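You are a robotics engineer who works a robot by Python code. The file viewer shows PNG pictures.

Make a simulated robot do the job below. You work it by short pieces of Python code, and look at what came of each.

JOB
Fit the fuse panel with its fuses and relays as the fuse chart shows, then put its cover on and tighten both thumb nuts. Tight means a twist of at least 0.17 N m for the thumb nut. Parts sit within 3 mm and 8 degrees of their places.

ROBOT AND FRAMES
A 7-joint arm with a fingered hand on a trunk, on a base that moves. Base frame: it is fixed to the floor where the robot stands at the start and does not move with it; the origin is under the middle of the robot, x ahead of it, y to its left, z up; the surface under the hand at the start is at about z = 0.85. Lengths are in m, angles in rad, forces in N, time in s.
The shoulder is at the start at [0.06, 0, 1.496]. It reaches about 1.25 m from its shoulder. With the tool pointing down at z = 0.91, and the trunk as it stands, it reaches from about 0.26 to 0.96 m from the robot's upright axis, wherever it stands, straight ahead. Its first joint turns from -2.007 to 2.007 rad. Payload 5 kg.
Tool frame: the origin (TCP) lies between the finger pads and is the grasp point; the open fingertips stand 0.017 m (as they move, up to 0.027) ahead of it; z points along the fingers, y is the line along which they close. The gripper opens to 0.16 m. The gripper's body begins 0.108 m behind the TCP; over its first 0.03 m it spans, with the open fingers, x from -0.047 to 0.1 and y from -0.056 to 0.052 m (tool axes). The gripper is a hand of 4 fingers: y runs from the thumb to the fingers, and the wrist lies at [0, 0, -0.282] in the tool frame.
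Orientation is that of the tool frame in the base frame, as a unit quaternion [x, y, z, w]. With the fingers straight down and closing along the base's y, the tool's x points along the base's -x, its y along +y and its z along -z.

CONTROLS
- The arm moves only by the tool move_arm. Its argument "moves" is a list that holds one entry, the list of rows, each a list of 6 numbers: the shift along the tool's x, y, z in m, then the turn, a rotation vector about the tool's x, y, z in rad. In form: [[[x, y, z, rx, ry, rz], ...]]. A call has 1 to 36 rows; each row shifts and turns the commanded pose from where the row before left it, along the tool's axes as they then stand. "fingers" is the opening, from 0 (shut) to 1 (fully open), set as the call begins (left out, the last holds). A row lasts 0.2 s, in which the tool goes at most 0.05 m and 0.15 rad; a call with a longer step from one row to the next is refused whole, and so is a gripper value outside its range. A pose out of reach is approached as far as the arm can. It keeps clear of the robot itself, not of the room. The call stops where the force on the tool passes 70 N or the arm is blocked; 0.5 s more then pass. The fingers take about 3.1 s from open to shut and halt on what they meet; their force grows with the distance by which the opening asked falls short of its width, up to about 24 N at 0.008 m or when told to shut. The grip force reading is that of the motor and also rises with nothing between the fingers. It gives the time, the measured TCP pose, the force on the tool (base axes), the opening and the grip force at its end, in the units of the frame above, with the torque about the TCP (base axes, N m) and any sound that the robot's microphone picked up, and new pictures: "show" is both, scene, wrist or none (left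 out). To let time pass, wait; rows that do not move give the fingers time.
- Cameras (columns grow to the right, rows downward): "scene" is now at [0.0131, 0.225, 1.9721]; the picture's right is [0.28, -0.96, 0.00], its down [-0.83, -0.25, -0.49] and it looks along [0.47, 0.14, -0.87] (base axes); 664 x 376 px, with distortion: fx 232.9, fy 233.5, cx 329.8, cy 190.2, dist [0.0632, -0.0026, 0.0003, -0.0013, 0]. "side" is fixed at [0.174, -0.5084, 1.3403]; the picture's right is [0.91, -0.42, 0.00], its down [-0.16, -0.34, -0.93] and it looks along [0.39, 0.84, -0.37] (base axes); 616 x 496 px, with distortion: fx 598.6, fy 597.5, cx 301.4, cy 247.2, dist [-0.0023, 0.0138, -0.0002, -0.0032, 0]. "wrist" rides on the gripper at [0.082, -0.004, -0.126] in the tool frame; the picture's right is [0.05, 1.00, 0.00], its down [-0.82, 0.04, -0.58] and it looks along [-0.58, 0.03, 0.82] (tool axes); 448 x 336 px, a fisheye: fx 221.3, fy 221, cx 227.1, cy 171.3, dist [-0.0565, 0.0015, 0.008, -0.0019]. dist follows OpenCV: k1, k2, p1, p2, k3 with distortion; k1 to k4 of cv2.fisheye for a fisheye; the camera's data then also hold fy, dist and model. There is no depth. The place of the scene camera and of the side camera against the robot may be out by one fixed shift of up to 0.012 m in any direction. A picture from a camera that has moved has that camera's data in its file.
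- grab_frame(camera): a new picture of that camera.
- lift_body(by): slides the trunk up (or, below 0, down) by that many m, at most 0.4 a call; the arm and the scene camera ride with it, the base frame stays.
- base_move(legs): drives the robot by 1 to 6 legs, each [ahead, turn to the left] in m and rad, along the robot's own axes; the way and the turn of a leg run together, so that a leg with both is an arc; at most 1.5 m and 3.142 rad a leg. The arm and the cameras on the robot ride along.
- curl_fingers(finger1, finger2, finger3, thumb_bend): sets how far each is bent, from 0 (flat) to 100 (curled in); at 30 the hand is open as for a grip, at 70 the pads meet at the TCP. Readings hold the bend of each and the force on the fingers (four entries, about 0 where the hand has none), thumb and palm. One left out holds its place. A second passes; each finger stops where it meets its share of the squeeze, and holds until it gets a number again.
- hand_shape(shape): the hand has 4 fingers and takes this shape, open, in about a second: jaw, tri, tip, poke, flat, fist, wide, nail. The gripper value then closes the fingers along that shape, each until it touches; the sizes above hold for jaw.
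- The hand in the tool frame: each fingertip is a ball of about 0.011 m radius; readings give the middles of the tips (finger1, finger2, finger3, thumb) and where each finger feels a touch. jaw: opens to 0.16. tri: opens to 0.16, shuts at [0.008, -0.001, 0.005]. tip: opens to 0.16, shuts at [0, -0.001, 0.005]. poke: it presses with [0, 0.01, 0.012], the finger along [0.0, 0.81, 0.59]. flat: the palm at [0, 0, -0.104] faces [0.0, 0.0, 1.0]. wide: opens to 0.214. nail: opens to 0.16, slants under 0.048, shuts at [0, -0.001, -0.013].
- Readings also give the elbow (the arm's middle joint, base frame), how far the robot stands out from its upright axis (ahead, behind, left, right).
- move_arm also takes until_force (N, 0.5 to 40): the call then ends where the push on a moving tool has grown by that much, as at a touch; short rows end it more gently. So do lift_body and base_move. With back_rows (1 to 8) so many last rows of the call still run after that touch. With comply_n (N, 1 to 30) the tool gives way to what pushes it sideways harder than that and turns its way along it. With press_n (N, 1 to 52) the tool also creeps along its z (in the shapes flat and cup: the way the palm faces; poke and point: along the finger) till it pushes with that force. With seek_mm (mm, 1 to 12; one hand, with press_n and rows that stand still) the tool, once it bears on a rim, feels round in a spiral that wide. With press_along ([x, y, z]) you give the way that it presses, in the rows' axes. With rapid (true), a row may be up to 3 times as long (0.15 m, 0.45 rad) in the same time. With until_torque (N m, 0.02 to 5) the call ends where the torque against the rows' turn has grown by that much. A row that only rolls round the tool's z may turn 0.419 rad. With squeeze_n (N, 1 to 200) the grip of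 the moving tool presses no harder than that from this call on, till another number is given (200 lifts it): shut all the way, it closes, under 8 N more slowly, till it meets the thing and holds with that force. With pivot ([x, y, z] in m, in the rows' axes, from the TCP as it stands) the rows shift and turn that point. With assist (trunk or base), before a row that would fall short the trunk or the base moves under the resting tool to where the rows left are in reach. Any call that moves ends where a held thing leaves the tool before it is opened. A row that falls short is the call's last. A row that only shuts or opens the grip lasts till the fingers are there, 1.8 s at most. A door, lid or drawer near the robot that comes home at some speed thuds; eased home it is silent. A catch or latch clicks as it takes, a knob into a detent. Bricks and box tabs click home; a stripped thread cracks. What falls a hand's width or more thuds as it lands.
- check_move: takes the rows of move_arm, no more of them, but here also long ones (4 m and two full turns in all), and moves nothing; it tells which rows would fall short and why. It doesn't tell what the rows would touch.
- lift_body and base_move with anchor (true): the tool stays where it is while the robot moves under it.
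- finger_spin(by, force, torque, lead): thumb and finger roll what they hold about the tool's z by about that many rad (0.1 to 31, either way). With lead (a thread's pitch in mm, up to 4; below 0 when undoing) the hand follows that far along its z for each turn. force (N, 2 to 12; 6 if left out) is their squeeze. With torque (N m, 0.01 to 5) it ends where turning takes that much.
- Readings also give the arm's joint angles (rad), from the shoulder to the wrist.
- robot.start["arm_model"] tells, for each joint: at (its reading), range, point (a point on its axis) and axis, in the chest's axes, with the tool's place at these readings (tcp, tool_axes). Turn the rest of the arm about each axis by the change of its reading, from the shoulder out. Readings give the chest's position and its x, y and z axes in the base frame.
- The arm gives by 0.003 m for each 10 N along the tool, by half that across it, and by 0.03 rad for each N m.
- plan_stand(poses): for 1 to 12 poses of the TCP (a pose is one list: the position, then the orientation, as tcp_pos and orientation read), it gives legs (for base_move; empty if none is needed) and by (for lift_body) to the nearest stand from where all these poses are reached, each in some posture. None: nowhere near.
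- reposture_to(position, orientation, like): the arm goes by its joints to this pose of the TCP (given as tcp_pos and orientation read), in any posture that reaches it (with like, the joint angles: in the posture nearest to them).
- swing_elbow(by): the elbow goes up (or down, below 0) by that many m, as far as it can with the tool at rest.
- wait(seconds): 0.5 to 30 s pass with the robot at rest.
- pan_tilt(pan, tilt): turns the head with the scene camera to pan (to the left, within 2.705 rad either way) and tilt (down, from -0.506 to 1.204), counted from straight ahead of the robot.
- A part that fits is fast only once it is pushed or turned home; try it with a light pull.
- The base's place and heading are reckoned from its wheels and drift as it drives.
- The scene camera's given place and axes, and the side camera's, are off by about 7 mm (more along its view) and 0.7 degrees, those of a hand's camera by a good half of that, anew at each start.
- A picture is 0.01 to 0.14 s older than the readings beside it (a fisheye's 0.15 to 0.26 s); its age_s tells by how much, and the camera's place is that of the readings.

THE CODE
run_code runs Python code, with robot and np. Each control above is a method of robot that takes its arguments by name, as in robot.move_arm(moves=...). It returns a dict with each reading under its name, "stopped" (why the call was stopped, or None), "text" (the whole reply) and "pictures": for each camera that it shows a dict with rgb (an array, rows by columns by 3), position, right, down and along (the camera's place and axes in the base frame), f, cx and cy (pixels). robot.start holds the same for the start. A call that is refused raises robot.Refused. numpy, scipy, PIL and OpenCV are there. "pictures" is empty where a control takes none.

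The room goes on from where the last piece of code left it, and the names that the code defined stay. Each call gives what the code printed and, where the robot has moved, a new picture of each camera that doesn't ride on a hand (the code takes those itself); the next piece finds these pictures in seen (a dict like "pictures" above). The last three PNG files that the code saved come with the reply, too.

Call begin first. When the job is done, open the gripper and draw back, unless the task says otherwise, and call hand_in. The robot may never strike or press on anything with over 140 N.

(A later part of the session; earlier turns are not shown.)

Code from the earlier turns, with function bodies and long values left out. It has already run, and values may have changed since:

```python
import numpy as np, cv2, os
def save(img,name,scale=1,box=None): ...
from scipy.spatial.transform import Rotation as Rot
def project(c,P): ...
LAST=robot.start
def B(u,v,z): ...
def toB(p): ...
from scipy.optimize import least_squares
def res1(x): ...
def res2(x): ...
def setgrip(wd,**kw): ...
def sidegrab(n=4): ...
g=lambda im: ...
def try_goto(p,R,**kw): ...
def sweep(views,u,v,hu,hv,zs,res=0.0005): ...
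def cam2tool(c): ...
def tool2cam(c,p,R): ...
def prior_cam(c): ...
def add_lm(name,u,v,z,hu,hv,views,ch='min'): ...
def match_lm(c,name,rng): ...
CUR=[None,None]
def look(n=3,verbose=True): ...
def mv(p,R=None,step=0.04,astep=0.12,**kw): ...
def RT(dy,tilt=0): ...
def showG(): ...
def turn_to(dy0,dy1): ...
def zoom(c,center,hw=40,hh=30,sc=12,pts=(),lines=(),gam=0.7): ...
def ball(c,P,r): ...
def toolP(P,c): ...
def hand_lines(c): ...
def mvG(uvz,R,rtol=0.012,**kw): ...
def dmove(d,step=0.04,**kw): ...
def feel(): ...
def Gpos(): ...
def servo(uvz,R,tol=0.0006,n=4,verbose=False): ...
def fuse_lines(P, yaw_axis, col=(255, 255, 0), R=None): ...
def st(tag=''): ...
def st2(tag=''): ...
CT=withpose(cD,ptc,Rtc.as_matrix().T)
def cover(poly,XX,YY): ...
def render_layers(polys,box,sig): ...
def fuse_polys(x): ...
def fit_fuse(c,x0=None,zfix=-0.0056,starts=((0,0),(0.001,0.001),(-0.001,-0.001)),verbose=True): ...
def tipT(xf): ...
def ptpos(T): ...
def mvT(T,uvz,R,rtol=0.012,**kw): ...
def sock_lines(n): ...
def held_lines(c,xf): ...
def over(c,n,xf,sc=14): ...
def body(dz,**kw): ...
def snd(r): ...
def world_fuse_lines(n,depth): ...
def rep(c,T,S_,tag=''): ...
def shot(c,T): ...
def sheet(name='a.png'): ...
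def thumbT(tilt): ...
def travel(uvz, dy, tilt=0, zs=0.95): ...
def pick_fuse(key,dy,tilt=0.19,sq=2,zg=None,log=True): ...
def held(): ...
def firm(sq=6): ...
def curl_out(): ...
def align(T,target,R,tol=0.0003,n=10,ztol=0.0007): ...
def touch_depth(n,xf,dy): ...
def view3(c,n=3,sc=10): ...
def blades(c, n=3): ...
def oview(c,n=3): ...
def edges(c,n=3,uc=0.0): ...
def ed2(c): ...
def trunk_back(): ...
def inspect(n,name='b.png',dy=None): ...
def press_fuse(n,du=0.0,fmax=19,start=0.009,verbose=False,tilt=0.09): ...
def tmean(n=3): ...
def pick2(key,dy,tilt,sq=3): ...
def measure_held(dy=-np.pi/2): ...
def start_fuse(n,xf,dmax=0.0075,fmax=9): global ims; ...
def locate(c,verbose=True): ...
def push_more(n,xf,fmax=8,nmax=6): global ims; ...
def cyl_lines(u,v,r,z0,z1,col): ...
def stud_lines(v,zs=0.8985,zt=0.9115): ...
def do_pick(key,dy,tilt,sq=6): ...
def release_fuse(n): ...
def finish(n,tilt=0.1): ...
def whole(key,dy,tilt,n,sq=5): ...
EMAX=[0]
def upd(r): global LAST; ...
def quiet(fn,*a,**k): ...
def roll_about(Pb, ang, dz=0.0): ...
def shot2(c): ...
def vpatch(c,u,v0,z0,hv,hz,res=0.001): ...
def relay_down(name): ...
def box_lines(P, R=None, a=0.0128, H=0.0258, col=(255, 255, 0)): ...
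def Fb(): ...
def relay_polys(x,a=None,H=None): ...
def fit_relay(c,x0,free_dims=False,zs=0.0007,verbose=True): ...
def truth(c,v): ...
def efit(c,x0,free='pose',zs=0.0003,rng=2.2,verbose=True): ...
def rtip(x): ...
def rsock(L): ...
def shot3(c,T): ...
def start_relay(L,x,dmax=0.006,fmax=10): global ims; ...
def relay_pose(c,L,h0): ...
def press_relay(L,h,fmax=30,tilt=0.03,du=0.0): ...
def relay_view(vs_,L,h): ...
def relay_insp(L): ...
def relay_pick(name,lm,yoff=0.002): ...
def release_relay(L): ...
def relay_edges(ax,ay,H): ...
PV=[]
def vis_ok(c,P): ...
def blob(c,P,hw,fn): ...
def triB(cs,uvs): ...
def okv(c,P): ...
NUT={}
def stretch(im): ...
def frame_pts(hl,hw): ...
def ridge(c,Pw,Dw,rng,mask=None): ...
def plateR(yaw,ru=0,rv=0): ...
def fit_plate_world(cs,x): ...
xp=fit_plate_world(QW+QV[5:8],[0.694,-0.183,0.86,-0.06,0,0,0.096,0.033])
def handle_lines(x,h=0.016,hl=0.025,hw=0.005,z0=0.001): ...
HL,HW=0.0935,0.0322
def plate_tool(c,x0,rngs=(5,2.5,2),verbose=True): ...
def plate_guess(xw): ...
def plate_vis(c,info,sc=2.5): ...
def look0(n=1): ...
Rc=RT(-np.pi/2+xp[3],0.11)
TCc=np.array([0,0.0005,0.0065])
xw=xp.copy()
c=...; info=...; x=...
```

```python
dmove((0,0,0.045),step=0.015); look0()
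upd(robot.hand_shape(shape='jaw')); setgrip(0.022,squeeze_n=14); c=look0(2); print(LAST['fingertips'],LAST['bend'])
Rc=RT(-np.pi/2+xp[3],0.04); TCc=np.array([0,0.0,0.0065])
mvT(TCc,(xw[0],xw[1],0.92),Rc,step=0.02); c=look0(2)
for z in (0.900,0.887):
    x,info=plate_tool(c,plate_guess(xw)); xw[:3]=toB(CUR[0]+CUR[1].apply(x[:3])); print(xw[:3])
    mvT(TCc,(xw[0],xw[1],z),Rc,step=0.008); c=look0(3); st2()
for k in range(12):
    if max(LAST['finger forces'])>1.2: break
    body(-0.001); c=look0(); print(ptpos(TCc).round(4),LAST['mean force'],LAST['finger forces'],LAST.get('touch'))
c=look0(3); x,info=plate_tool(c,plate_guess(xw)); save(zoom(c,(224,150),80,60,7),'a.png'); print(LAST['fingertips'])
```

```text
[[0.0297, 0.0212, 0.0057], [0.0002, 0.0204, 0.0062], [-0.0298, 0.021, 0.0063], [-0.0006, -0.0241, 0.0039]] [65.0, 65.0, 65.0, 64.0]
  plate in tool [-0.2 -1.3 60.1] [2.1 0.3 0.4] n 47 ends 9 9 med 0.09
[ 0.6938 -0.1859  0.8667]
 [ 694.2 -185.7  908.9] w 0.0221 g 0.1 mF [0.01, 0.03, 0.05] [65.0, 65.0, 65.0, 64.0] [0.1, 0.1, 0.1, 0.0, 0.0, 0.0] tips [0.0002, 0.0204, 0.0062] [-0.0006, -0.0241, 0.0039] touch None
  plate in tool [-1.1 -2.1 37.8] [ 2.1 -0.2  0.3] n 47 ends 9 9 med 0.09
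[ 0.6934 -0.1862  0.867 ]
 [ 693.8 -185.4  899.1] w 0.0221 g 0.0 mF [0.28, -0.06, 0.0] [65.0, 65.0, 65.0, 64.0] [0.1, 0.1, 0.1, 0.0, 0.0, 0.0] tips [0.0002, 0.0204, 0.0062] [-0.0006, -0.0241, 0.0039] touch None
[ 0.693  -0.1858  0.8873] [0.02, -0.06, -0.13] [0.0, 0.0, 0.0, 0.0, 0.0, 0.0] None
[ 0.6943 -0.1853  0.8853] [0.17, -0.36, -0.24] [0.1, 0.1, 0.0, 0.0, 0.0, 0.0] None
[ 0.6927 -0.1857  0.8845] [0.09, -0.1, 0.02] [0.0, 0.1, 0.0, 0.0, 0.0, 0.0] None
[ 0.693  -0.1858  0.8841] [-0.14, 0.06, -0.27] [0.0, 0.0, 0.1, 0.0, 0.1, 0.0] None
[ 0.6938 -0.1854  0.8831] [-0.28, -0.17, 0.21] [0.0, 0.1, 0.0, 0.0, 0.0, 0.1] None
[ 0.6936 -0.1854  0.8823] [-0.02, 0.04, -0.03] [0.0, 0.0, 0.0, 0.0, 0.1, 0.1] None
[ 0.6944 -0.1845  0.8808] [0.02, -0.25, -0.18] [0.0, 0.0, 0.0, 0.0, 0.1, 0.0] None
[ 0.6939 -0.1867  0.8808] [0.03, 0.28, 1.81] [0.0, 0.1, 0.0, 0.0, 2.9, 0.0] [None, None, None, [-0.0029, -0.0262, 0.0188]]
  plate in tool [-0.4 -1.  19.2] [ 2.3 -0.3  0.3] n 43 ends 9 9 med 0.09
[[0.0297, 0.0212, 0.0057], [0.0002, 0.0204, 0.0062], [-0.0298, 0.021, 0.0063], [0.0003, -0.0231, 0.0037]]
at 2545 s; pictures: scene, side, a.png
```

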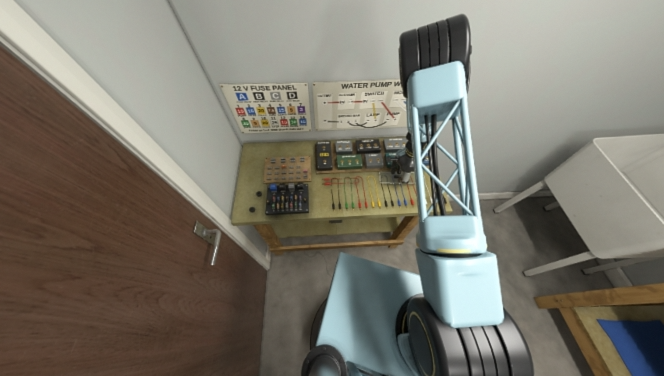

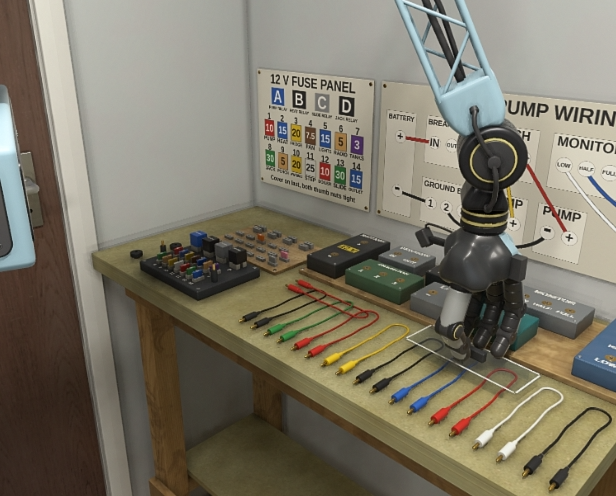

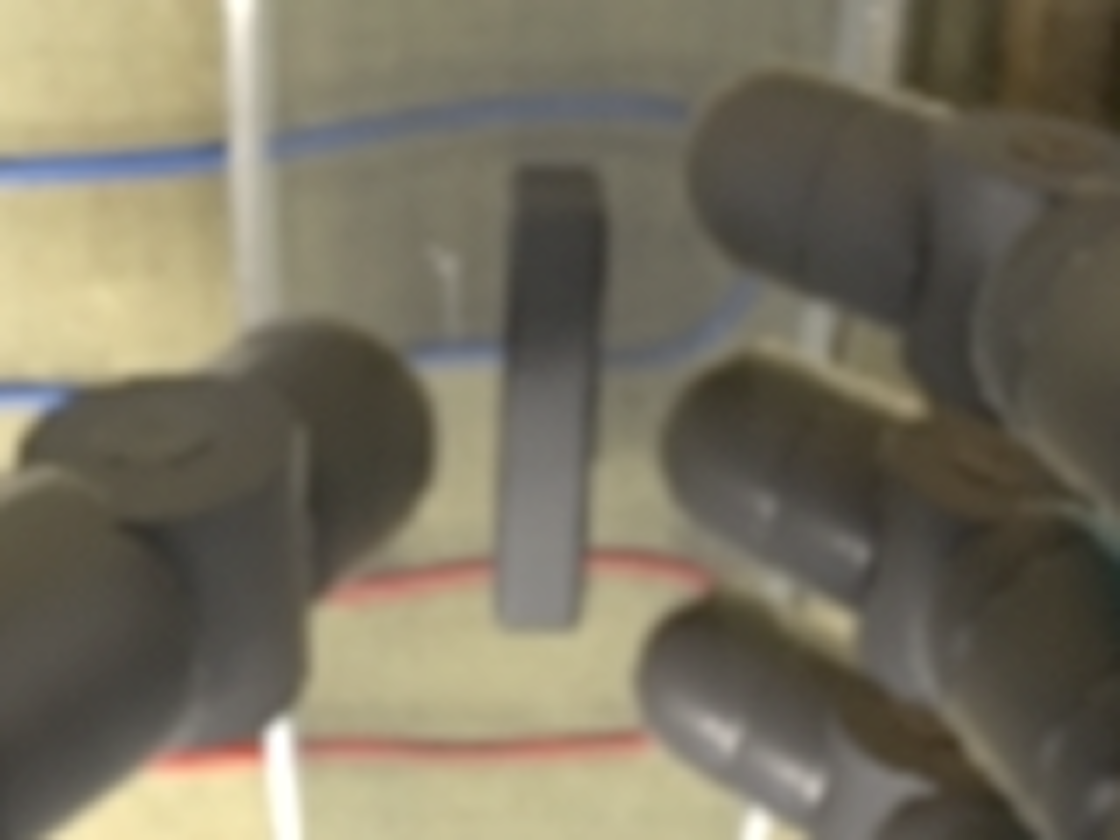

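```python
setgrip(0.0,squeeze_n=14); upd(robot.wait(seconds=1.0)); c=look0(3); st2('closed'); print(LAST['fingertips'])
x,info=plate_tool(c,x)
for dz in (0.002,0.002,0.003):
    dmove((0,0,dz),step=0.001); c=look0(2); st2('up'); x,info=plate_tool(c,x)
save(zoom(c,(224,150),80,60,7),'a.png')
```

```text
closed [ 693.8 -187.1  891.2] w 0.0042 g 14.5 mF [-0.36, -0.03, 1.42] [69.0, 68.0, 70.0, 69.0] [4.9, 5.0, 3.1, 0.1, 15.1, 0.0] tips [-0.0004, 0.0142, 0.0064] [0.0006, -0.0157, 0.0036] touch [[0.0259, 0.0049, 0.0058], [0.0, 0.0055, 0.006], [-0.0239, 0.0057, 0.0052], [0.0004, -0.0072, 0.0071]]
[[0.0298, 0.0127, 0.007], [-0.0004, 0.0142, 0.0064], [-0.0303, 0.0123, 0.0056], [0.0006, -0.0157, 0.0036]]
  plate in tool [-0.3 -0.6 18.7] [ 2.4 -0.2 -0.2] n 42 ends 9 9 med 0.08
up [ 694.5 -185.7  892.2] w 0.0039 g 14.1 mF [-0.12, 0.27, -0.63] [69.0, 68.0, 70.0, 69.0] [4.8, 4.6, 3.2, 0.0, 13.9, 0.0] tips [-0.0004, 0.0142, 0.0064] [0.0006, -0.0157, 0.0036] touch [[0.0256, 0.0051, 0.0055], [-0.0006, 0.0048, 0.006], [-0.0241, 0.0056, 0.0051], [0.0002, -0.0065, 0.0056]]
  plate in tool [-0.2 -0.8 18.8] [ 2.3 -0.  -1.2] n 42 ends 9 9 med 0.07
up [ 693.9 -185.2  894.5] w 0.0039 g 13.5 mF [-0.09, -0.19, -0.77] [69.0, 68.0, 70.0, 69.0] [4.8, 4.7, 3.3, 0.0, 13.9, 0.1] tips [-0.0004, 0.0142, 0.0064] [0.0006, -0.0157, 0.0036] touch [[0.0263, 0.0051, 0.0051], [-0.0003, 0.0047, 0.0047], [-0.0238, 0.0058, 0.006], [0.0006, -0.0057, 0.005]]
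  plate in tool [-0.3 -0.8 18.8] [ 2.1 -0.  -1.2] n 42 ends 9 9 med 0.01
up [ 693.  -185.8  896.6] w 0.004 g 14.0 mF [0.02, 0.02, -0.79] [69.0, 68.0, 70.0, 69.0] [4.8, 4.5, 3.7, 0.0, 14.4, 0.0] tips [-0.0004, 0.0142, 0.0064] [0.0006, -0.0157, 0.0036] touch [[0.026, 0.0043, 0.0056], [-0.0001, 0.0052, 0.0051], [-0.0238, 0.0069, 0.0065], [0.0004, -0.0055, 0.005]]
  plate in tool [-0.3 -0.8 18.8] [ 1.8 -0.2 -1. ] n 42 ends 9 9 med 0.05
at 2554 s; pictures: scene, side, a.png
```

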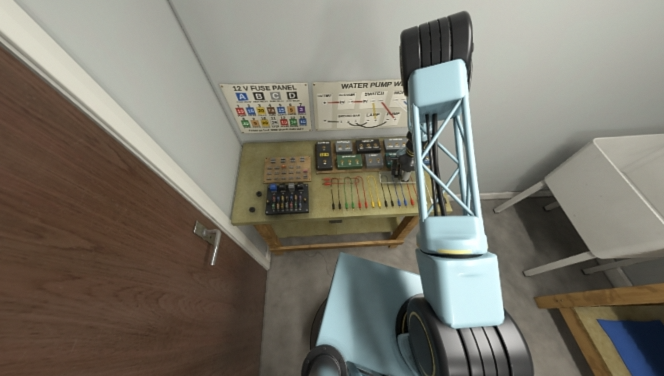

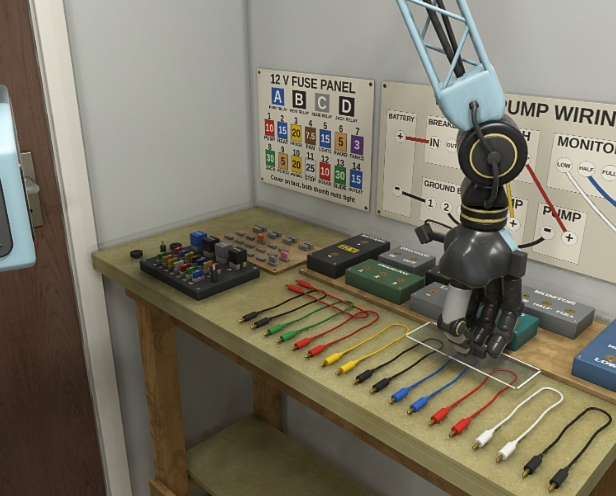

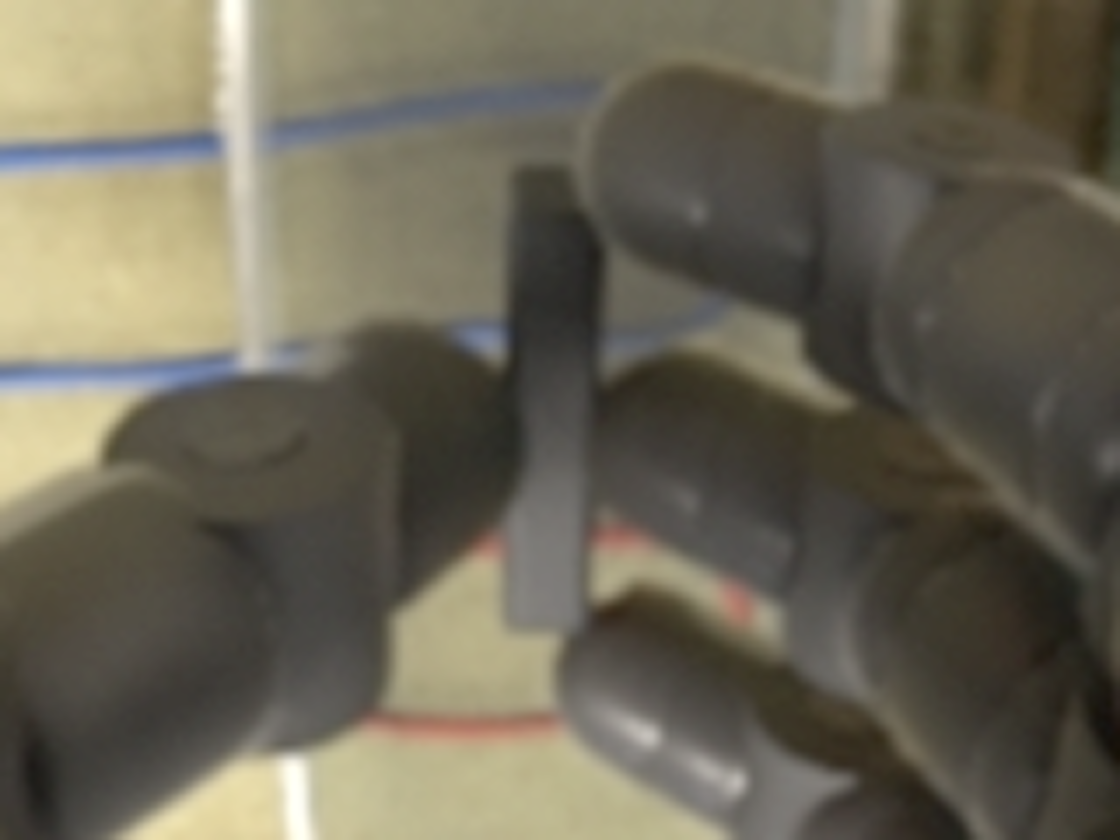

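```python
dmove((0,0,0.02),step=0.003); c=look0(2); x,info=plate_tool(c,x)
dmove((0,0,0.035),step=0.006); c=look0(2); x,info=plate_tool(c,x); st2()
def plate_to(uvz,x,step=0.012,astep=0.03):
    R=RT(-np.pi/2)*Rot.from_rotvec(x[3:]).inv(); return mvT(x[:3],np.array(uvz),R,rtol=0.0015,step=step,astep=astep)
plate_to((0.60,0.165,0.935),x); c=look(8,True); x,info=plate_tool(c,x); st2()
cH=c
def plate_ortho(c,x,xc,h=0.02,res=0.0001):
    R=Rot.from_rotvec(x[3:]); a=np.arange(-h,h,res); X,Y=np.meshgrid(xc-a,a,indexing='ij')
    uv=project(CT,x[:3]+R.apply(np.c_[X.ravel(),Y.ravel(),np.zeros(X.size)])).reshape(X.shape+(2,)).astype(np.float32)
    return cv2.remap(c['rgb'].astype(np.float32),uv[...,0],uv[...,1],cv2.INTER_CUBIC)
ims_=[]
for xc in (0.084,-0.084):
    P=plate_ortho(c,x,xc); m=np.median(P[150:250,120:280],(0,1)); im=((P-m)*8+128).clip(0,255).astype(np.uint8); cv2.circle(im,(200,200),45,(255,0,0),1); ims_.append(im)
save(np.hstack(ims_),'b.png',1.3); save(plate_vis(c,info),'a.png')
```

```text
plate in tool [-0.4 -0.8 18.7] [ 2.  -0.2 -1. ] n 40 ends 9 9 med 0.08
  plate in tool [-0.3 -0.8 18.8] [ 2.1 -0.2 -1. ] n 39 ends 9 9 med 0.09
 [ 692.2 -185.8  953.3] w 0.004 g 14.0 mF [-0.18, 0.2, -0.33] [69.0, 68.0, 70.0, 69.0] [4.7, 4.5, 3.7, 0.1, 14.2, 0.0] tips [-0.0004, 0.0142, 0.0064] [0.0006, -0.0157, 0.0036] touch [[0.0267, 0.0048, 0.0055], [-0.0001, 0.0047, 0.0062], [-0.0233, 0.0064, 0.0061], [0.0003, -0.0056, 0.0049]]
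  loc n=1 med=0.05 shift [ 0.2  0.   0.2  0.2 -0.2 -0.2]
  FEW LANDMARKS 1
  plate in tool [-0.2 -0.8 18.7] [ 1.5 -0.2 -1.1] n 34 ends 9 9 med 0.02
 [603.3 165.8 954.8] w 0.0041 g 14.1 mF [0.15, 0.07, -0.92] [69.0, 69.0, 70.0, 69.0] [4.7, 5.5, 3.9, 0.0, 14.8, 0.0] tips [-0.0004, 0.0136, 0.0061] [0.0006, -0.0157, 0.0036] touch [[0.0258, 0.0041, 0.0061], [-0.0002, 0.0046, 0.0059], [-0.024, 0.006, 0.0052], [-0.0003, -0.0061, 0.0049]]
at 2566 s; pictures: scene, side, b.png, a.png
```

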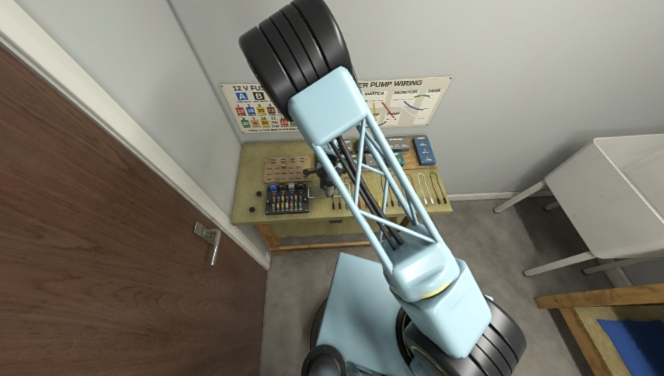

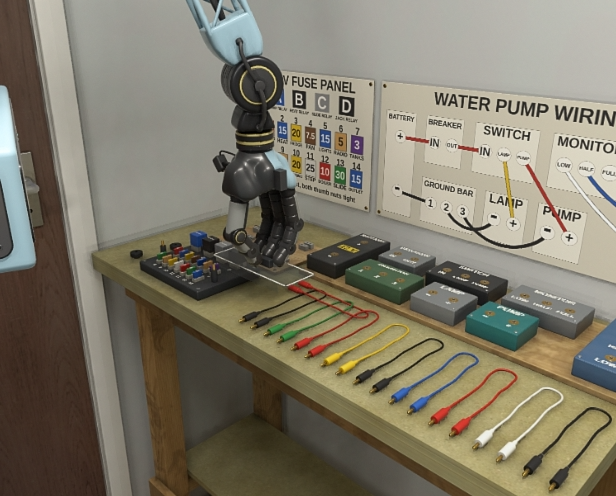

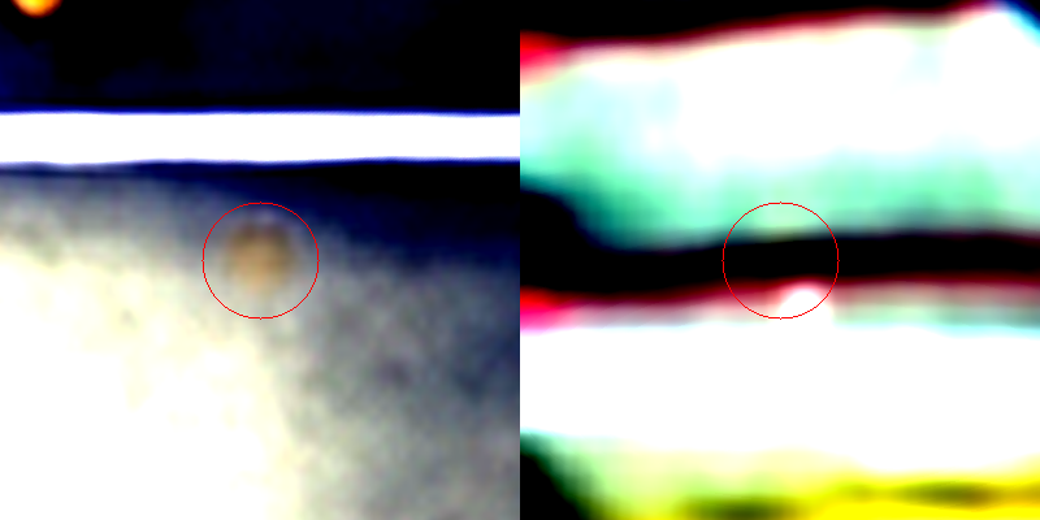

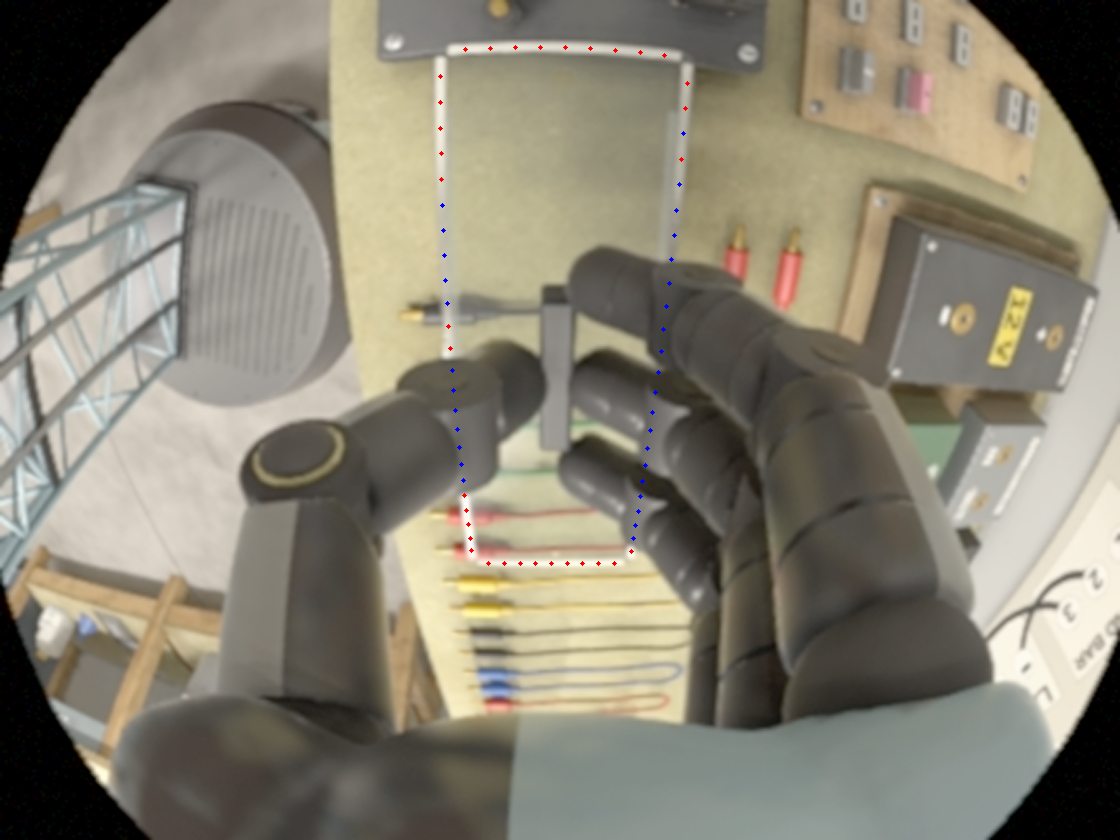

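```python
PC=np.array([0.5825,0.3612]); STUD={'L':np.array([0.5825,0.4452]),'R':np.array([0.5825,0.2772])}
def holes(x):
    R=Rot.from_rotvec(x[3:]); return [ptpos(x[:3]+R.apply([s*0.084,0,0])) for s in (1,-1)]
def hrep(x):
    h=holes(x); e=np.r_[h[0][:2]-STUD['L'],h[1][:2]-STUD['R']]; print('  holes err',(e*1e3).round(2),'z',round(h[0][2]*1e3,1),round(h[1][2]*1e3,1),'F',Fb().round(1),LAST['finger forces'],snd(LAST)); return e
plate_to((0.5825,0.20,0.945),x); look0()
plate_to((*PC,0.945),x); c=look(3,True); x,info=plate_tool(c,x)
plate_to((*PC,0.925),x,step=0.006); c=look(3,True); x,info=plate_tool(c,x); hrep(x)
for k in range(8):
    plate_to((*PC,0.9135),x,step=0.004); c=look(3,False); x,info=plate_tool(c,x,verbose=False); e=hrep(x)
    if np.abs(e).max()<0.0004: break
def stud_view(c,x):
    L=[]
    for nm,s in (('L',1),('R',-1)):
        Pw=toolP(x[:3]+Rot.from_rotvec(x[3:]).apply([s*0.084,0,0]),c); h=toB(Pw)
        L.append(zoom(c,project(c,Pw),16,16,14,lines=cyl_lines(h[0],h[1],0.0029,0.9045,0.9045,(255,0,0))+cyl_lines(*STUD[nm],0.002,0.9045,0.9045,(0,255,255))[:1]))
    return np.hstack(L)
save(stud_view(c,x),'b.png'); save(plate_vis(c,info),'a.png'); print(c['lm'])
```

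```text
loc n=16 med=0.07 shift [ 0.8 -0.4 -0.5 -0.3 -0.1 -1. ]
  plate in tool [-0.3 -0.7 18.7] [ 1.6 -0.2 -1.2] n 37 ends 9 9 med 0.02
  loc n=13 med=0.08 shift [ 0.3  0.5 -0.   0.1 -0.  -0.5]
  plate in tool [-0.3 -0.8 18.5] [ 1.5 -0.  -1.2] n 35 ends 9 9 med 0.03
  holes err [ 0.13  0.76 -0.16  0.76] z 925.2 924.7 F [ 0.1 -0.2 -0.6] [4.7, 5.5, 4.0, 0.0, 14.4, 0.0] []
  holes err [-1.28 -0.73 -1.41 -0.73] z 914.0 914.5 F [-0.2 -0.  -0.8] [4.7, 5.5, 3.9, 0.1, 14.4, 0.0] []
  holes err [ 1.67 -0.12 -0.49 -0.1 ] z 912.6 914.6 F [ 0.1 -0.1 -0.7] [4.3, 5.3, 4.7, 0.1, 14.1, 0.0] []
  holes err [ 0.11 -0.15  0.89 -0.14] z 913.8 913.0 F [-0.1 -0.1 -0.7] [4.4, 5.2, 4.9, 0.0, 14.1, 0.0] []
  holes err [-1.23  0.06 -0.53  0.06] z 912.9 913.5 F [-0.3  0.1 -0.8] [4.4, 5.2, 4.8, 0.0, 14.1, 0.0] []
  holes err [1.09 0.51 0.37 0.52] z 913.8 913.2 F [ 0.3 -0.2 -0.9] [4.4, 5.3, 4.8, 0.1, 14.2, 0.1] []
  holes err [ 0.12 -0.04 -0.58 -0.04] z 913.4 912.7 F [ 0.1 -0.2 -0.6] [4.4, 5.2, 4.8, 0.1, 14.1, 0.0] []
  holes err [-0.44 -0.57  0.35 -0.57] z 913.1 913.8 F [ 0.  -0.  -0.3] [4.4, 5.2, 4.9, 0.1, 14.0, 0.0] []
  holes err [-0.77 -0.52  0.71 -0.51] z 913.4 913.5 F [-0.1 -0.1 -0.9] [4.7, 5.1, 4.7, 0.0, 14.5, 0.1] []
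{(3, 3): 0.16, ('h', 2, 4): 0.05, ('h', 1, 2): 0.11, ('h', 3, 4): 0.1, ('h', 2, 1): 0.09, ('h', 3, 1): 0.02, ('h', 1, 1): 0.16, ('h', 2, 3): 0.08, ('h', 2, 2): 0.06, ('h', 3, 2): 0.03, ('h', 1, 3): 0.13, ('h', 3, 5): 0.07}
at 2585 s; pictures: scene, side, b.png, a.png
```

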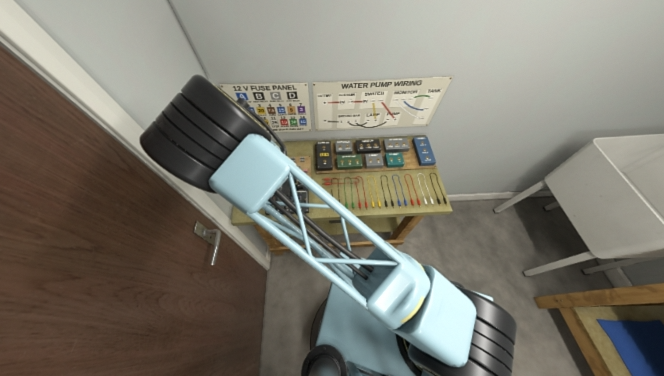

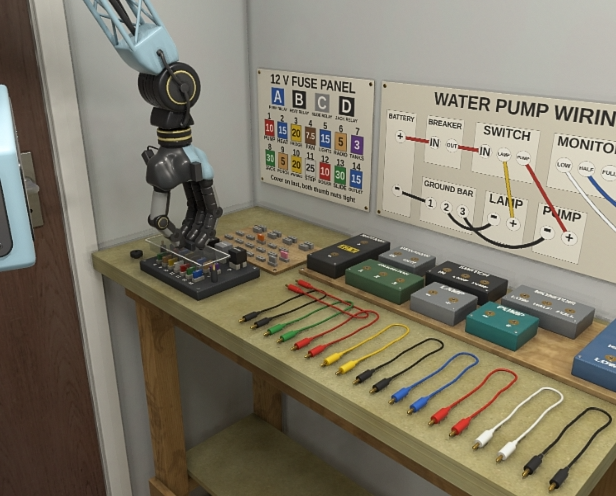

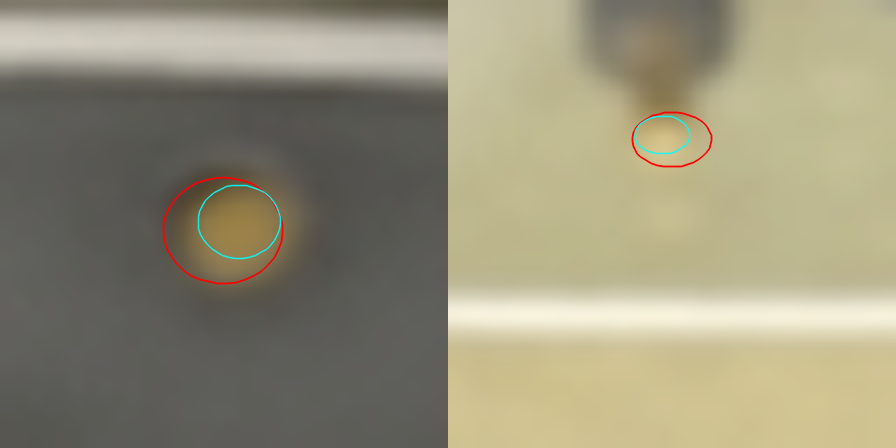

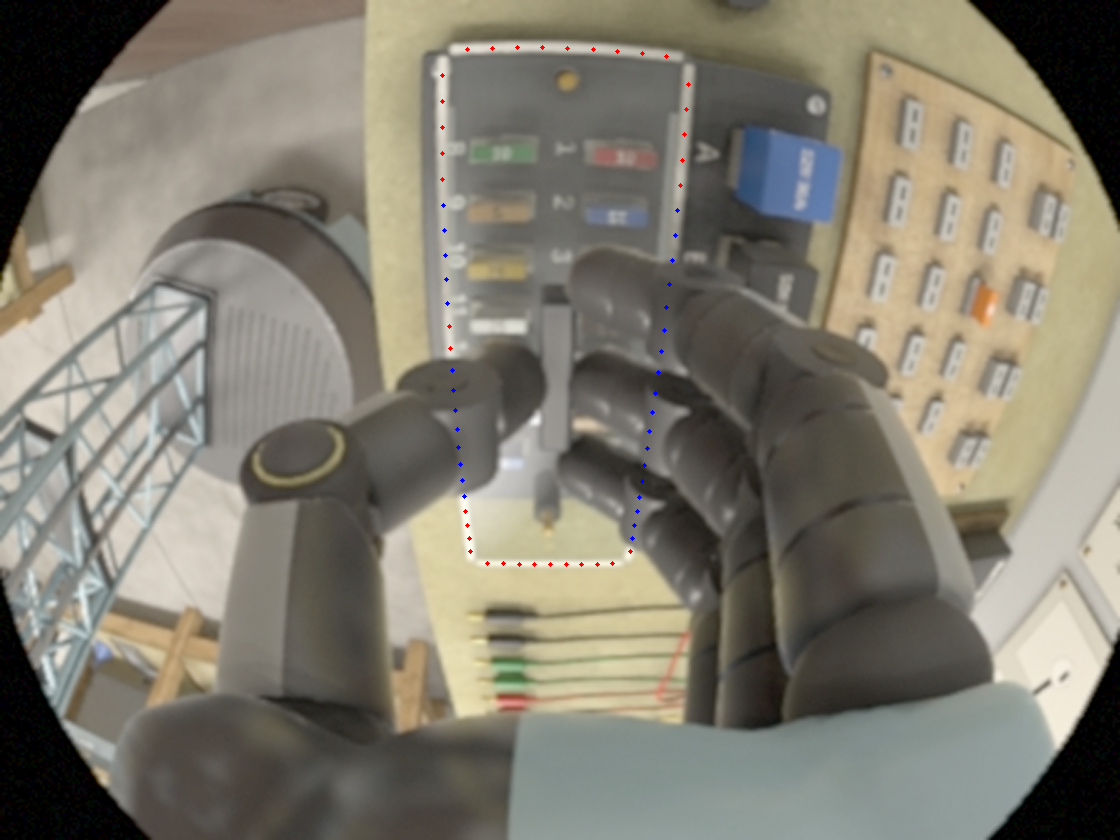

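```python
def plate_trim(x,z,gain=0.7):
    R=RT(-np.pi/2)*Rot.from_rotvec(x[3:]).inv(); rv=(CUR[1].inv()*R).as_rotvec(); rv[np.abs(rv)<[0.012,0.008,0.0025]]=0
    R1=CUR[1]*Rot.from_rotvec(rv*gain); p=ptpos(x[:3]); tg=p+(np.array([*PC,z])-p)*[gain,gain,1]
    return mv(B(*tg)-R1.apply(x[:3]),R1,step=0.003)
for k in range(16):
    plate_trim(x,0.9115); c=look(3,False); x,info=plate_tool(c,x,verbose=False); e=hrep(x)
    if np.abs(e).max()<0.0004: break
for k in range(22):
    r=body(-0.001); c=look(1,False); x,info=plate_tool(c,x,verbose=False); e=hrep(x)
    if LAST['mean force'][2]>2.0: break
c=look(4,False); x,info=plate_tool(c,x); save(stud_view(c,x),'b.png'); save(plate_vis(c,info),'a.png')
```

```text
holes err [-0.01 -0.29  0.23 -0.29] z 911.5 911.6 F [-0.1 -0.1 -0.8] [4.8, 5.1, 4.8, 0.0, 14.5, 0.0] []
  holes err [ 0.28 -0.02  0.52 -0.02] z 911.1 911.1 F [ 0.   0.1 -1.1] [4.8, 5.1, 4.7, 0.1, 14.5, 0.0] []
  holes err [ 0.04 -0.34  0.08 -0.34] z 910.1 910.2 F [ 0.1  0.3 -0.7] [4.8, 5.0, 4.8, 0.0, 14.5, 0.1] []
  holes err [-0.27  0.16 -0.25  0.16] z 909.2 909.1 F [ 0.5 -0.1 -0.6] [4.8, 5.1, 4.9, 0.0, 14.4, 0.1] []
  holes err [-0.2   0.26  0.2   0.26] z 908.4 907.8 F [ 0.1 -0.4  0. ] [4.8, 5.2, 4.9, 0.1, 14.9, 0.0] []
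  holes err [-0.29 -0.27  0.   -0.27] z 906.5 906.3 F [-0.6 -1.1 -0.8] [4.9, 5.0, 5.0, 0.0, 14.6, 0.0] []
  holes err [-0.04 -0.2   0.09 -0.2 ] z 906.1 906.3 F [-0.3 -1.7 -0.4] [4.8, 5.0, 5.0, 0.0, 14.8, 0.0] []
  holes err [ 0.29 -0.1   0.35 -0.1 ] z 904.3 904.8 F [-0.  -1.1 -0.2] [4.7, 5.0, 5.0, 0.0, 14.8, 0.1] []
  holes err [0.03 0.   0.02 0.  ] z 903.4 904.1 F [ 0.1 -1.7 -0.8] [4.9, 5.1, 5.2, 0.0, 14.8, 0.0] []
  holes err [ 0.25 -0.01  0.09 -0.01] z 903.0 903.8 F [ 0.2 -1.4 -0.6] [4.7, 5.0, 5.2, 0.0, 14.9, 0.1] []
  holes err [ 0.54 -0.13  0.44 -0.12] z 900.9 901.9 F [-0.1 -1.4 -0.4] [4.8, 5.0, 5.3, 0.0, 14.9, 0.1] []
  holes err [ 0.2  -0.12  0.22 -0.11] z 899.8 901.3 F [ 0.3 -1.  -0.4] [4.8, 5.1, 5.4, 0.0, 14.8, 0.1] []
  holes err [ 0.53 -0.1   0.14 -0.09] z 899.2 901.2 F [ 0.2 -1.3 -0.2] [4.7, 5.1, 5.4, 0.1, 14.9, 0.0] []
  holes err [ 0.76 -0.03  0.32 -0.02] z 897.8 900.0 F [-0.1 -1.5 -0.8] [4.8, 5.7, 4.9, 0.0, 15.5, 0.0] []
  holes err [-0.1  -0.07  0.31 -0.06] z 897.3 898.7 F [ 0.1 -1.7 -0.8] [4.7, 5.8, 5.1, 0.1, 14.6, 0.0] []
  holes err [-0.03 -0.09  0.66 -0.09] z 897.1 896.6 F [-0.4 -2.3 -0.2] [5.1, 5.8, 4.6, 0.1, 15.0, 0.0] []
  holes err [ 0.05 -0.1   0.7  -0.09] z 897.3 896.6 F [-0.6 -1.6  3. ] [5.2, 5.7, 4.5, 0.0, 17.0, 0.0] []
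  plate in tool [-0.4 -0.6 18.3] [ 1.5 -0.1 -1.1] n 37 ends 8 9 med 0.01
at 2608 s; pictures: scene, side, b.png, a.png
```

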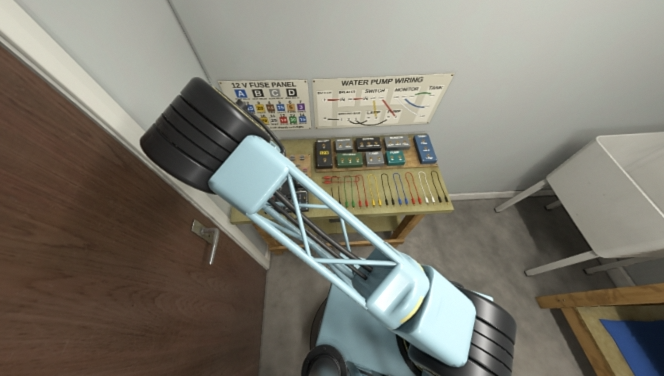

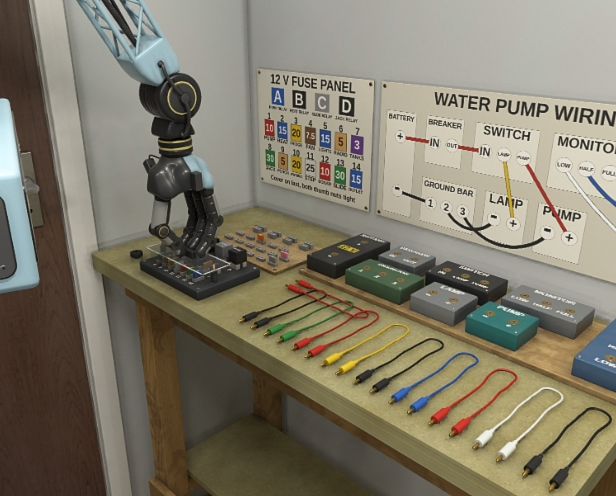

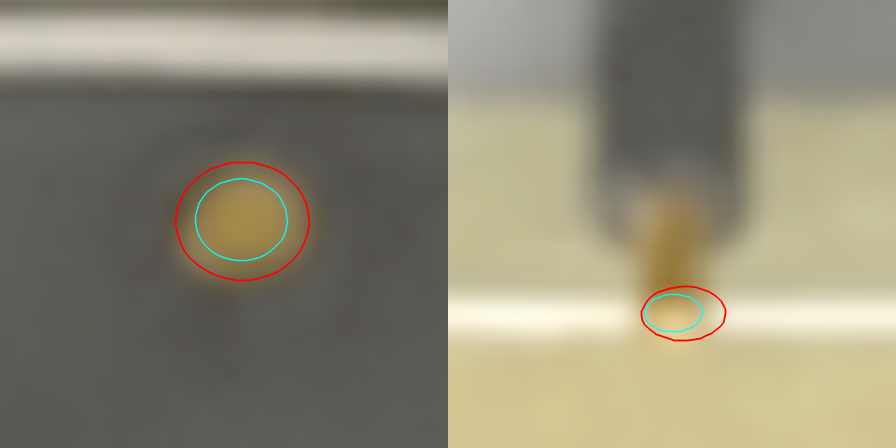

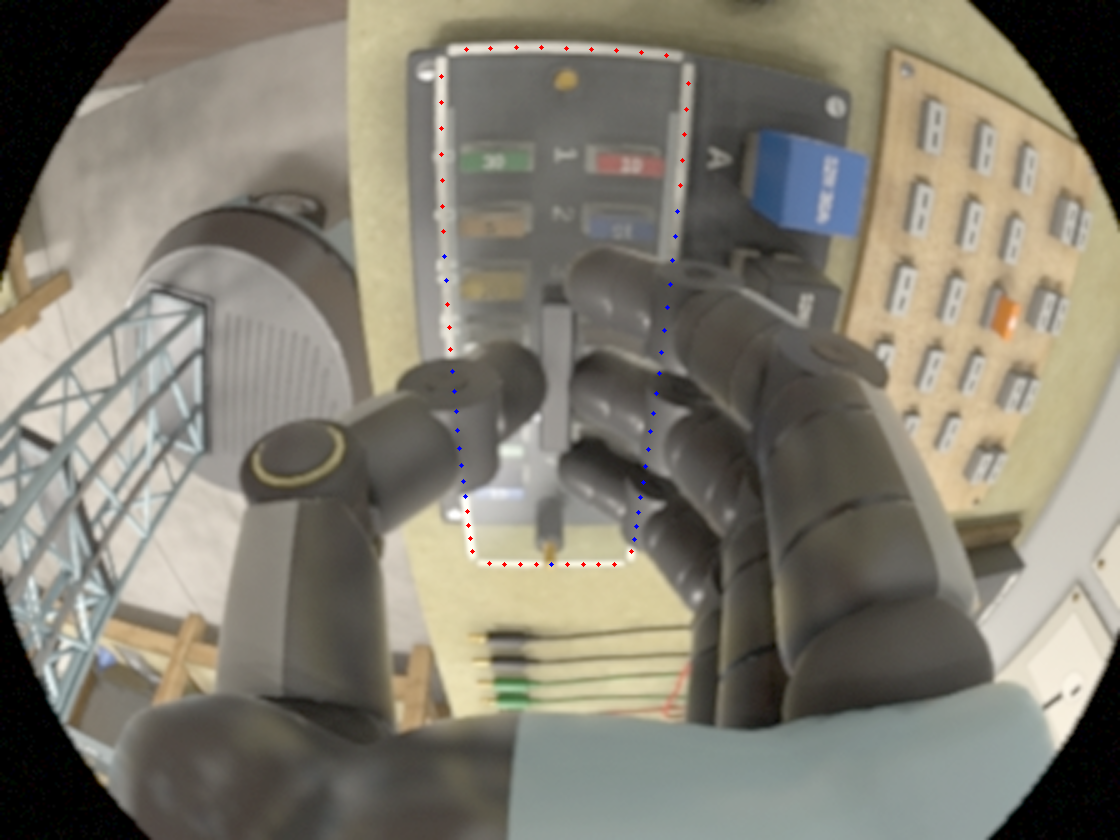

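```python
setgrip(0.024); look(1,False); st2('open'); body(0.016); look(1,False); dmove((0,0,0.03),step=0.01); c=look(4,True)
xc_,info=plate_tool(c,plate_guess([*PC,0.897,0,0,0])); hrep(xc_)
upd(robot.hand_shape(shape='nail')); setgrip(0.036,squeeze_n=6); look(1,False); print(LAST['fingertips'])
NV=[]
for (u,v,z) in [(0.565,0.46,0.945),(0.565,0.52,0.93),(0.645,0.50,0.935),(0.645,0.44,0.945)]:
    travel((u,v,z),-np.pi/2,zs=z); NV.append(look(5,True))
print(EMAX)
for nm in NUT:
    P=NUT[nm]; cs=[c for c in PV+NV if okv(c,P)]; uvs=[blob(c,P,5,lambda I:-I.mean(2)) for c in cs]; r=triB(cs,uvs); NUT[nm]=r[0]; print(nm,r)
save(np.vstack([np.hstack([zoom(c,project(c,B(*NUT[nm])),20,20,8,lines=cyl_lines(*NUT[nm][:2],0.012,0.853,0.863,(255,255,0))) for c in NV]) for nm in NUT]),'a.png')
ss=[sidegrab() for _ in range(6)]; im=np.mean([(x_['rgb'] if isinstance(x_,dict) else x_).astype(float) for x_ in ss],0).astype(np.uint8)
save(g(im),'c.png',8,(115,215,275,315))
```

```text
open [583.2 361.4 919. ] w 0.0235 g 0.1 mF [0.09, -0.26, 0.46] [64.0, 64.0, 64.0, 64.0] [0.0, 0.1, 0.0, 0.0, 0.4, 0.0] tips [0.0002, 0.0218, 0.0059] [-0.0002, -0.0239, 0.004] touch [None, None, None, [-0.007, -0.0283, 0.0191]]
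  loc n=12 med=0.10 shift [ 0.4  0.3  0.6  0.6 -0.6 -0.5]
  plate in tool [-0.6 -2.  65.2] [ 1.4 -0.5 -1. ] n 46 ends 8 9 med 0.09
  holes err [-0.4   0.03  0.13  0.04] z 895.8 896.5 F [-0.2 -0.   0.1] [0.0, 0.1, 0.0, 0.0, 0.1, 0.1] []
[[0.0301, 0.125, -0.0142], [0.0001, 0.0277, -0.0119], [-0.0304, 0.1218, -0.0134], [0.0002, -0.031, -0.0135]]
  loc n=7 med=0.15 shift [ 0.4 -0.3 -0.4  0.9 -0.3 -0.7]
  loc n=4 med=0.16 shift [ 0.4  0.4 -0.   0.3 -0.3 -0.4]
  loc n=7 med=0.16 shift [ 0.8 -0.4  0.4 -0.5 -0.5 -0.3]
  loc n=14 med=0.11 shift [ 0.5 -0.  -0.   0.4 -0.3 -0.8]
[np.float64(0.40777540013424324)]
far (array([0.6445, 0.4977, 0.8647]), [0.37, 0.18, 0.36, 0.23, 0.29, 0.26, 0.71])
near (array([0.5637, 0.521 , 0.8639]), [0.66, 0.06, 0.63, 0.59, 0.4, 0.25, 0.42])
at 2628 s; pictures: scene, side, a.png, c.png
```

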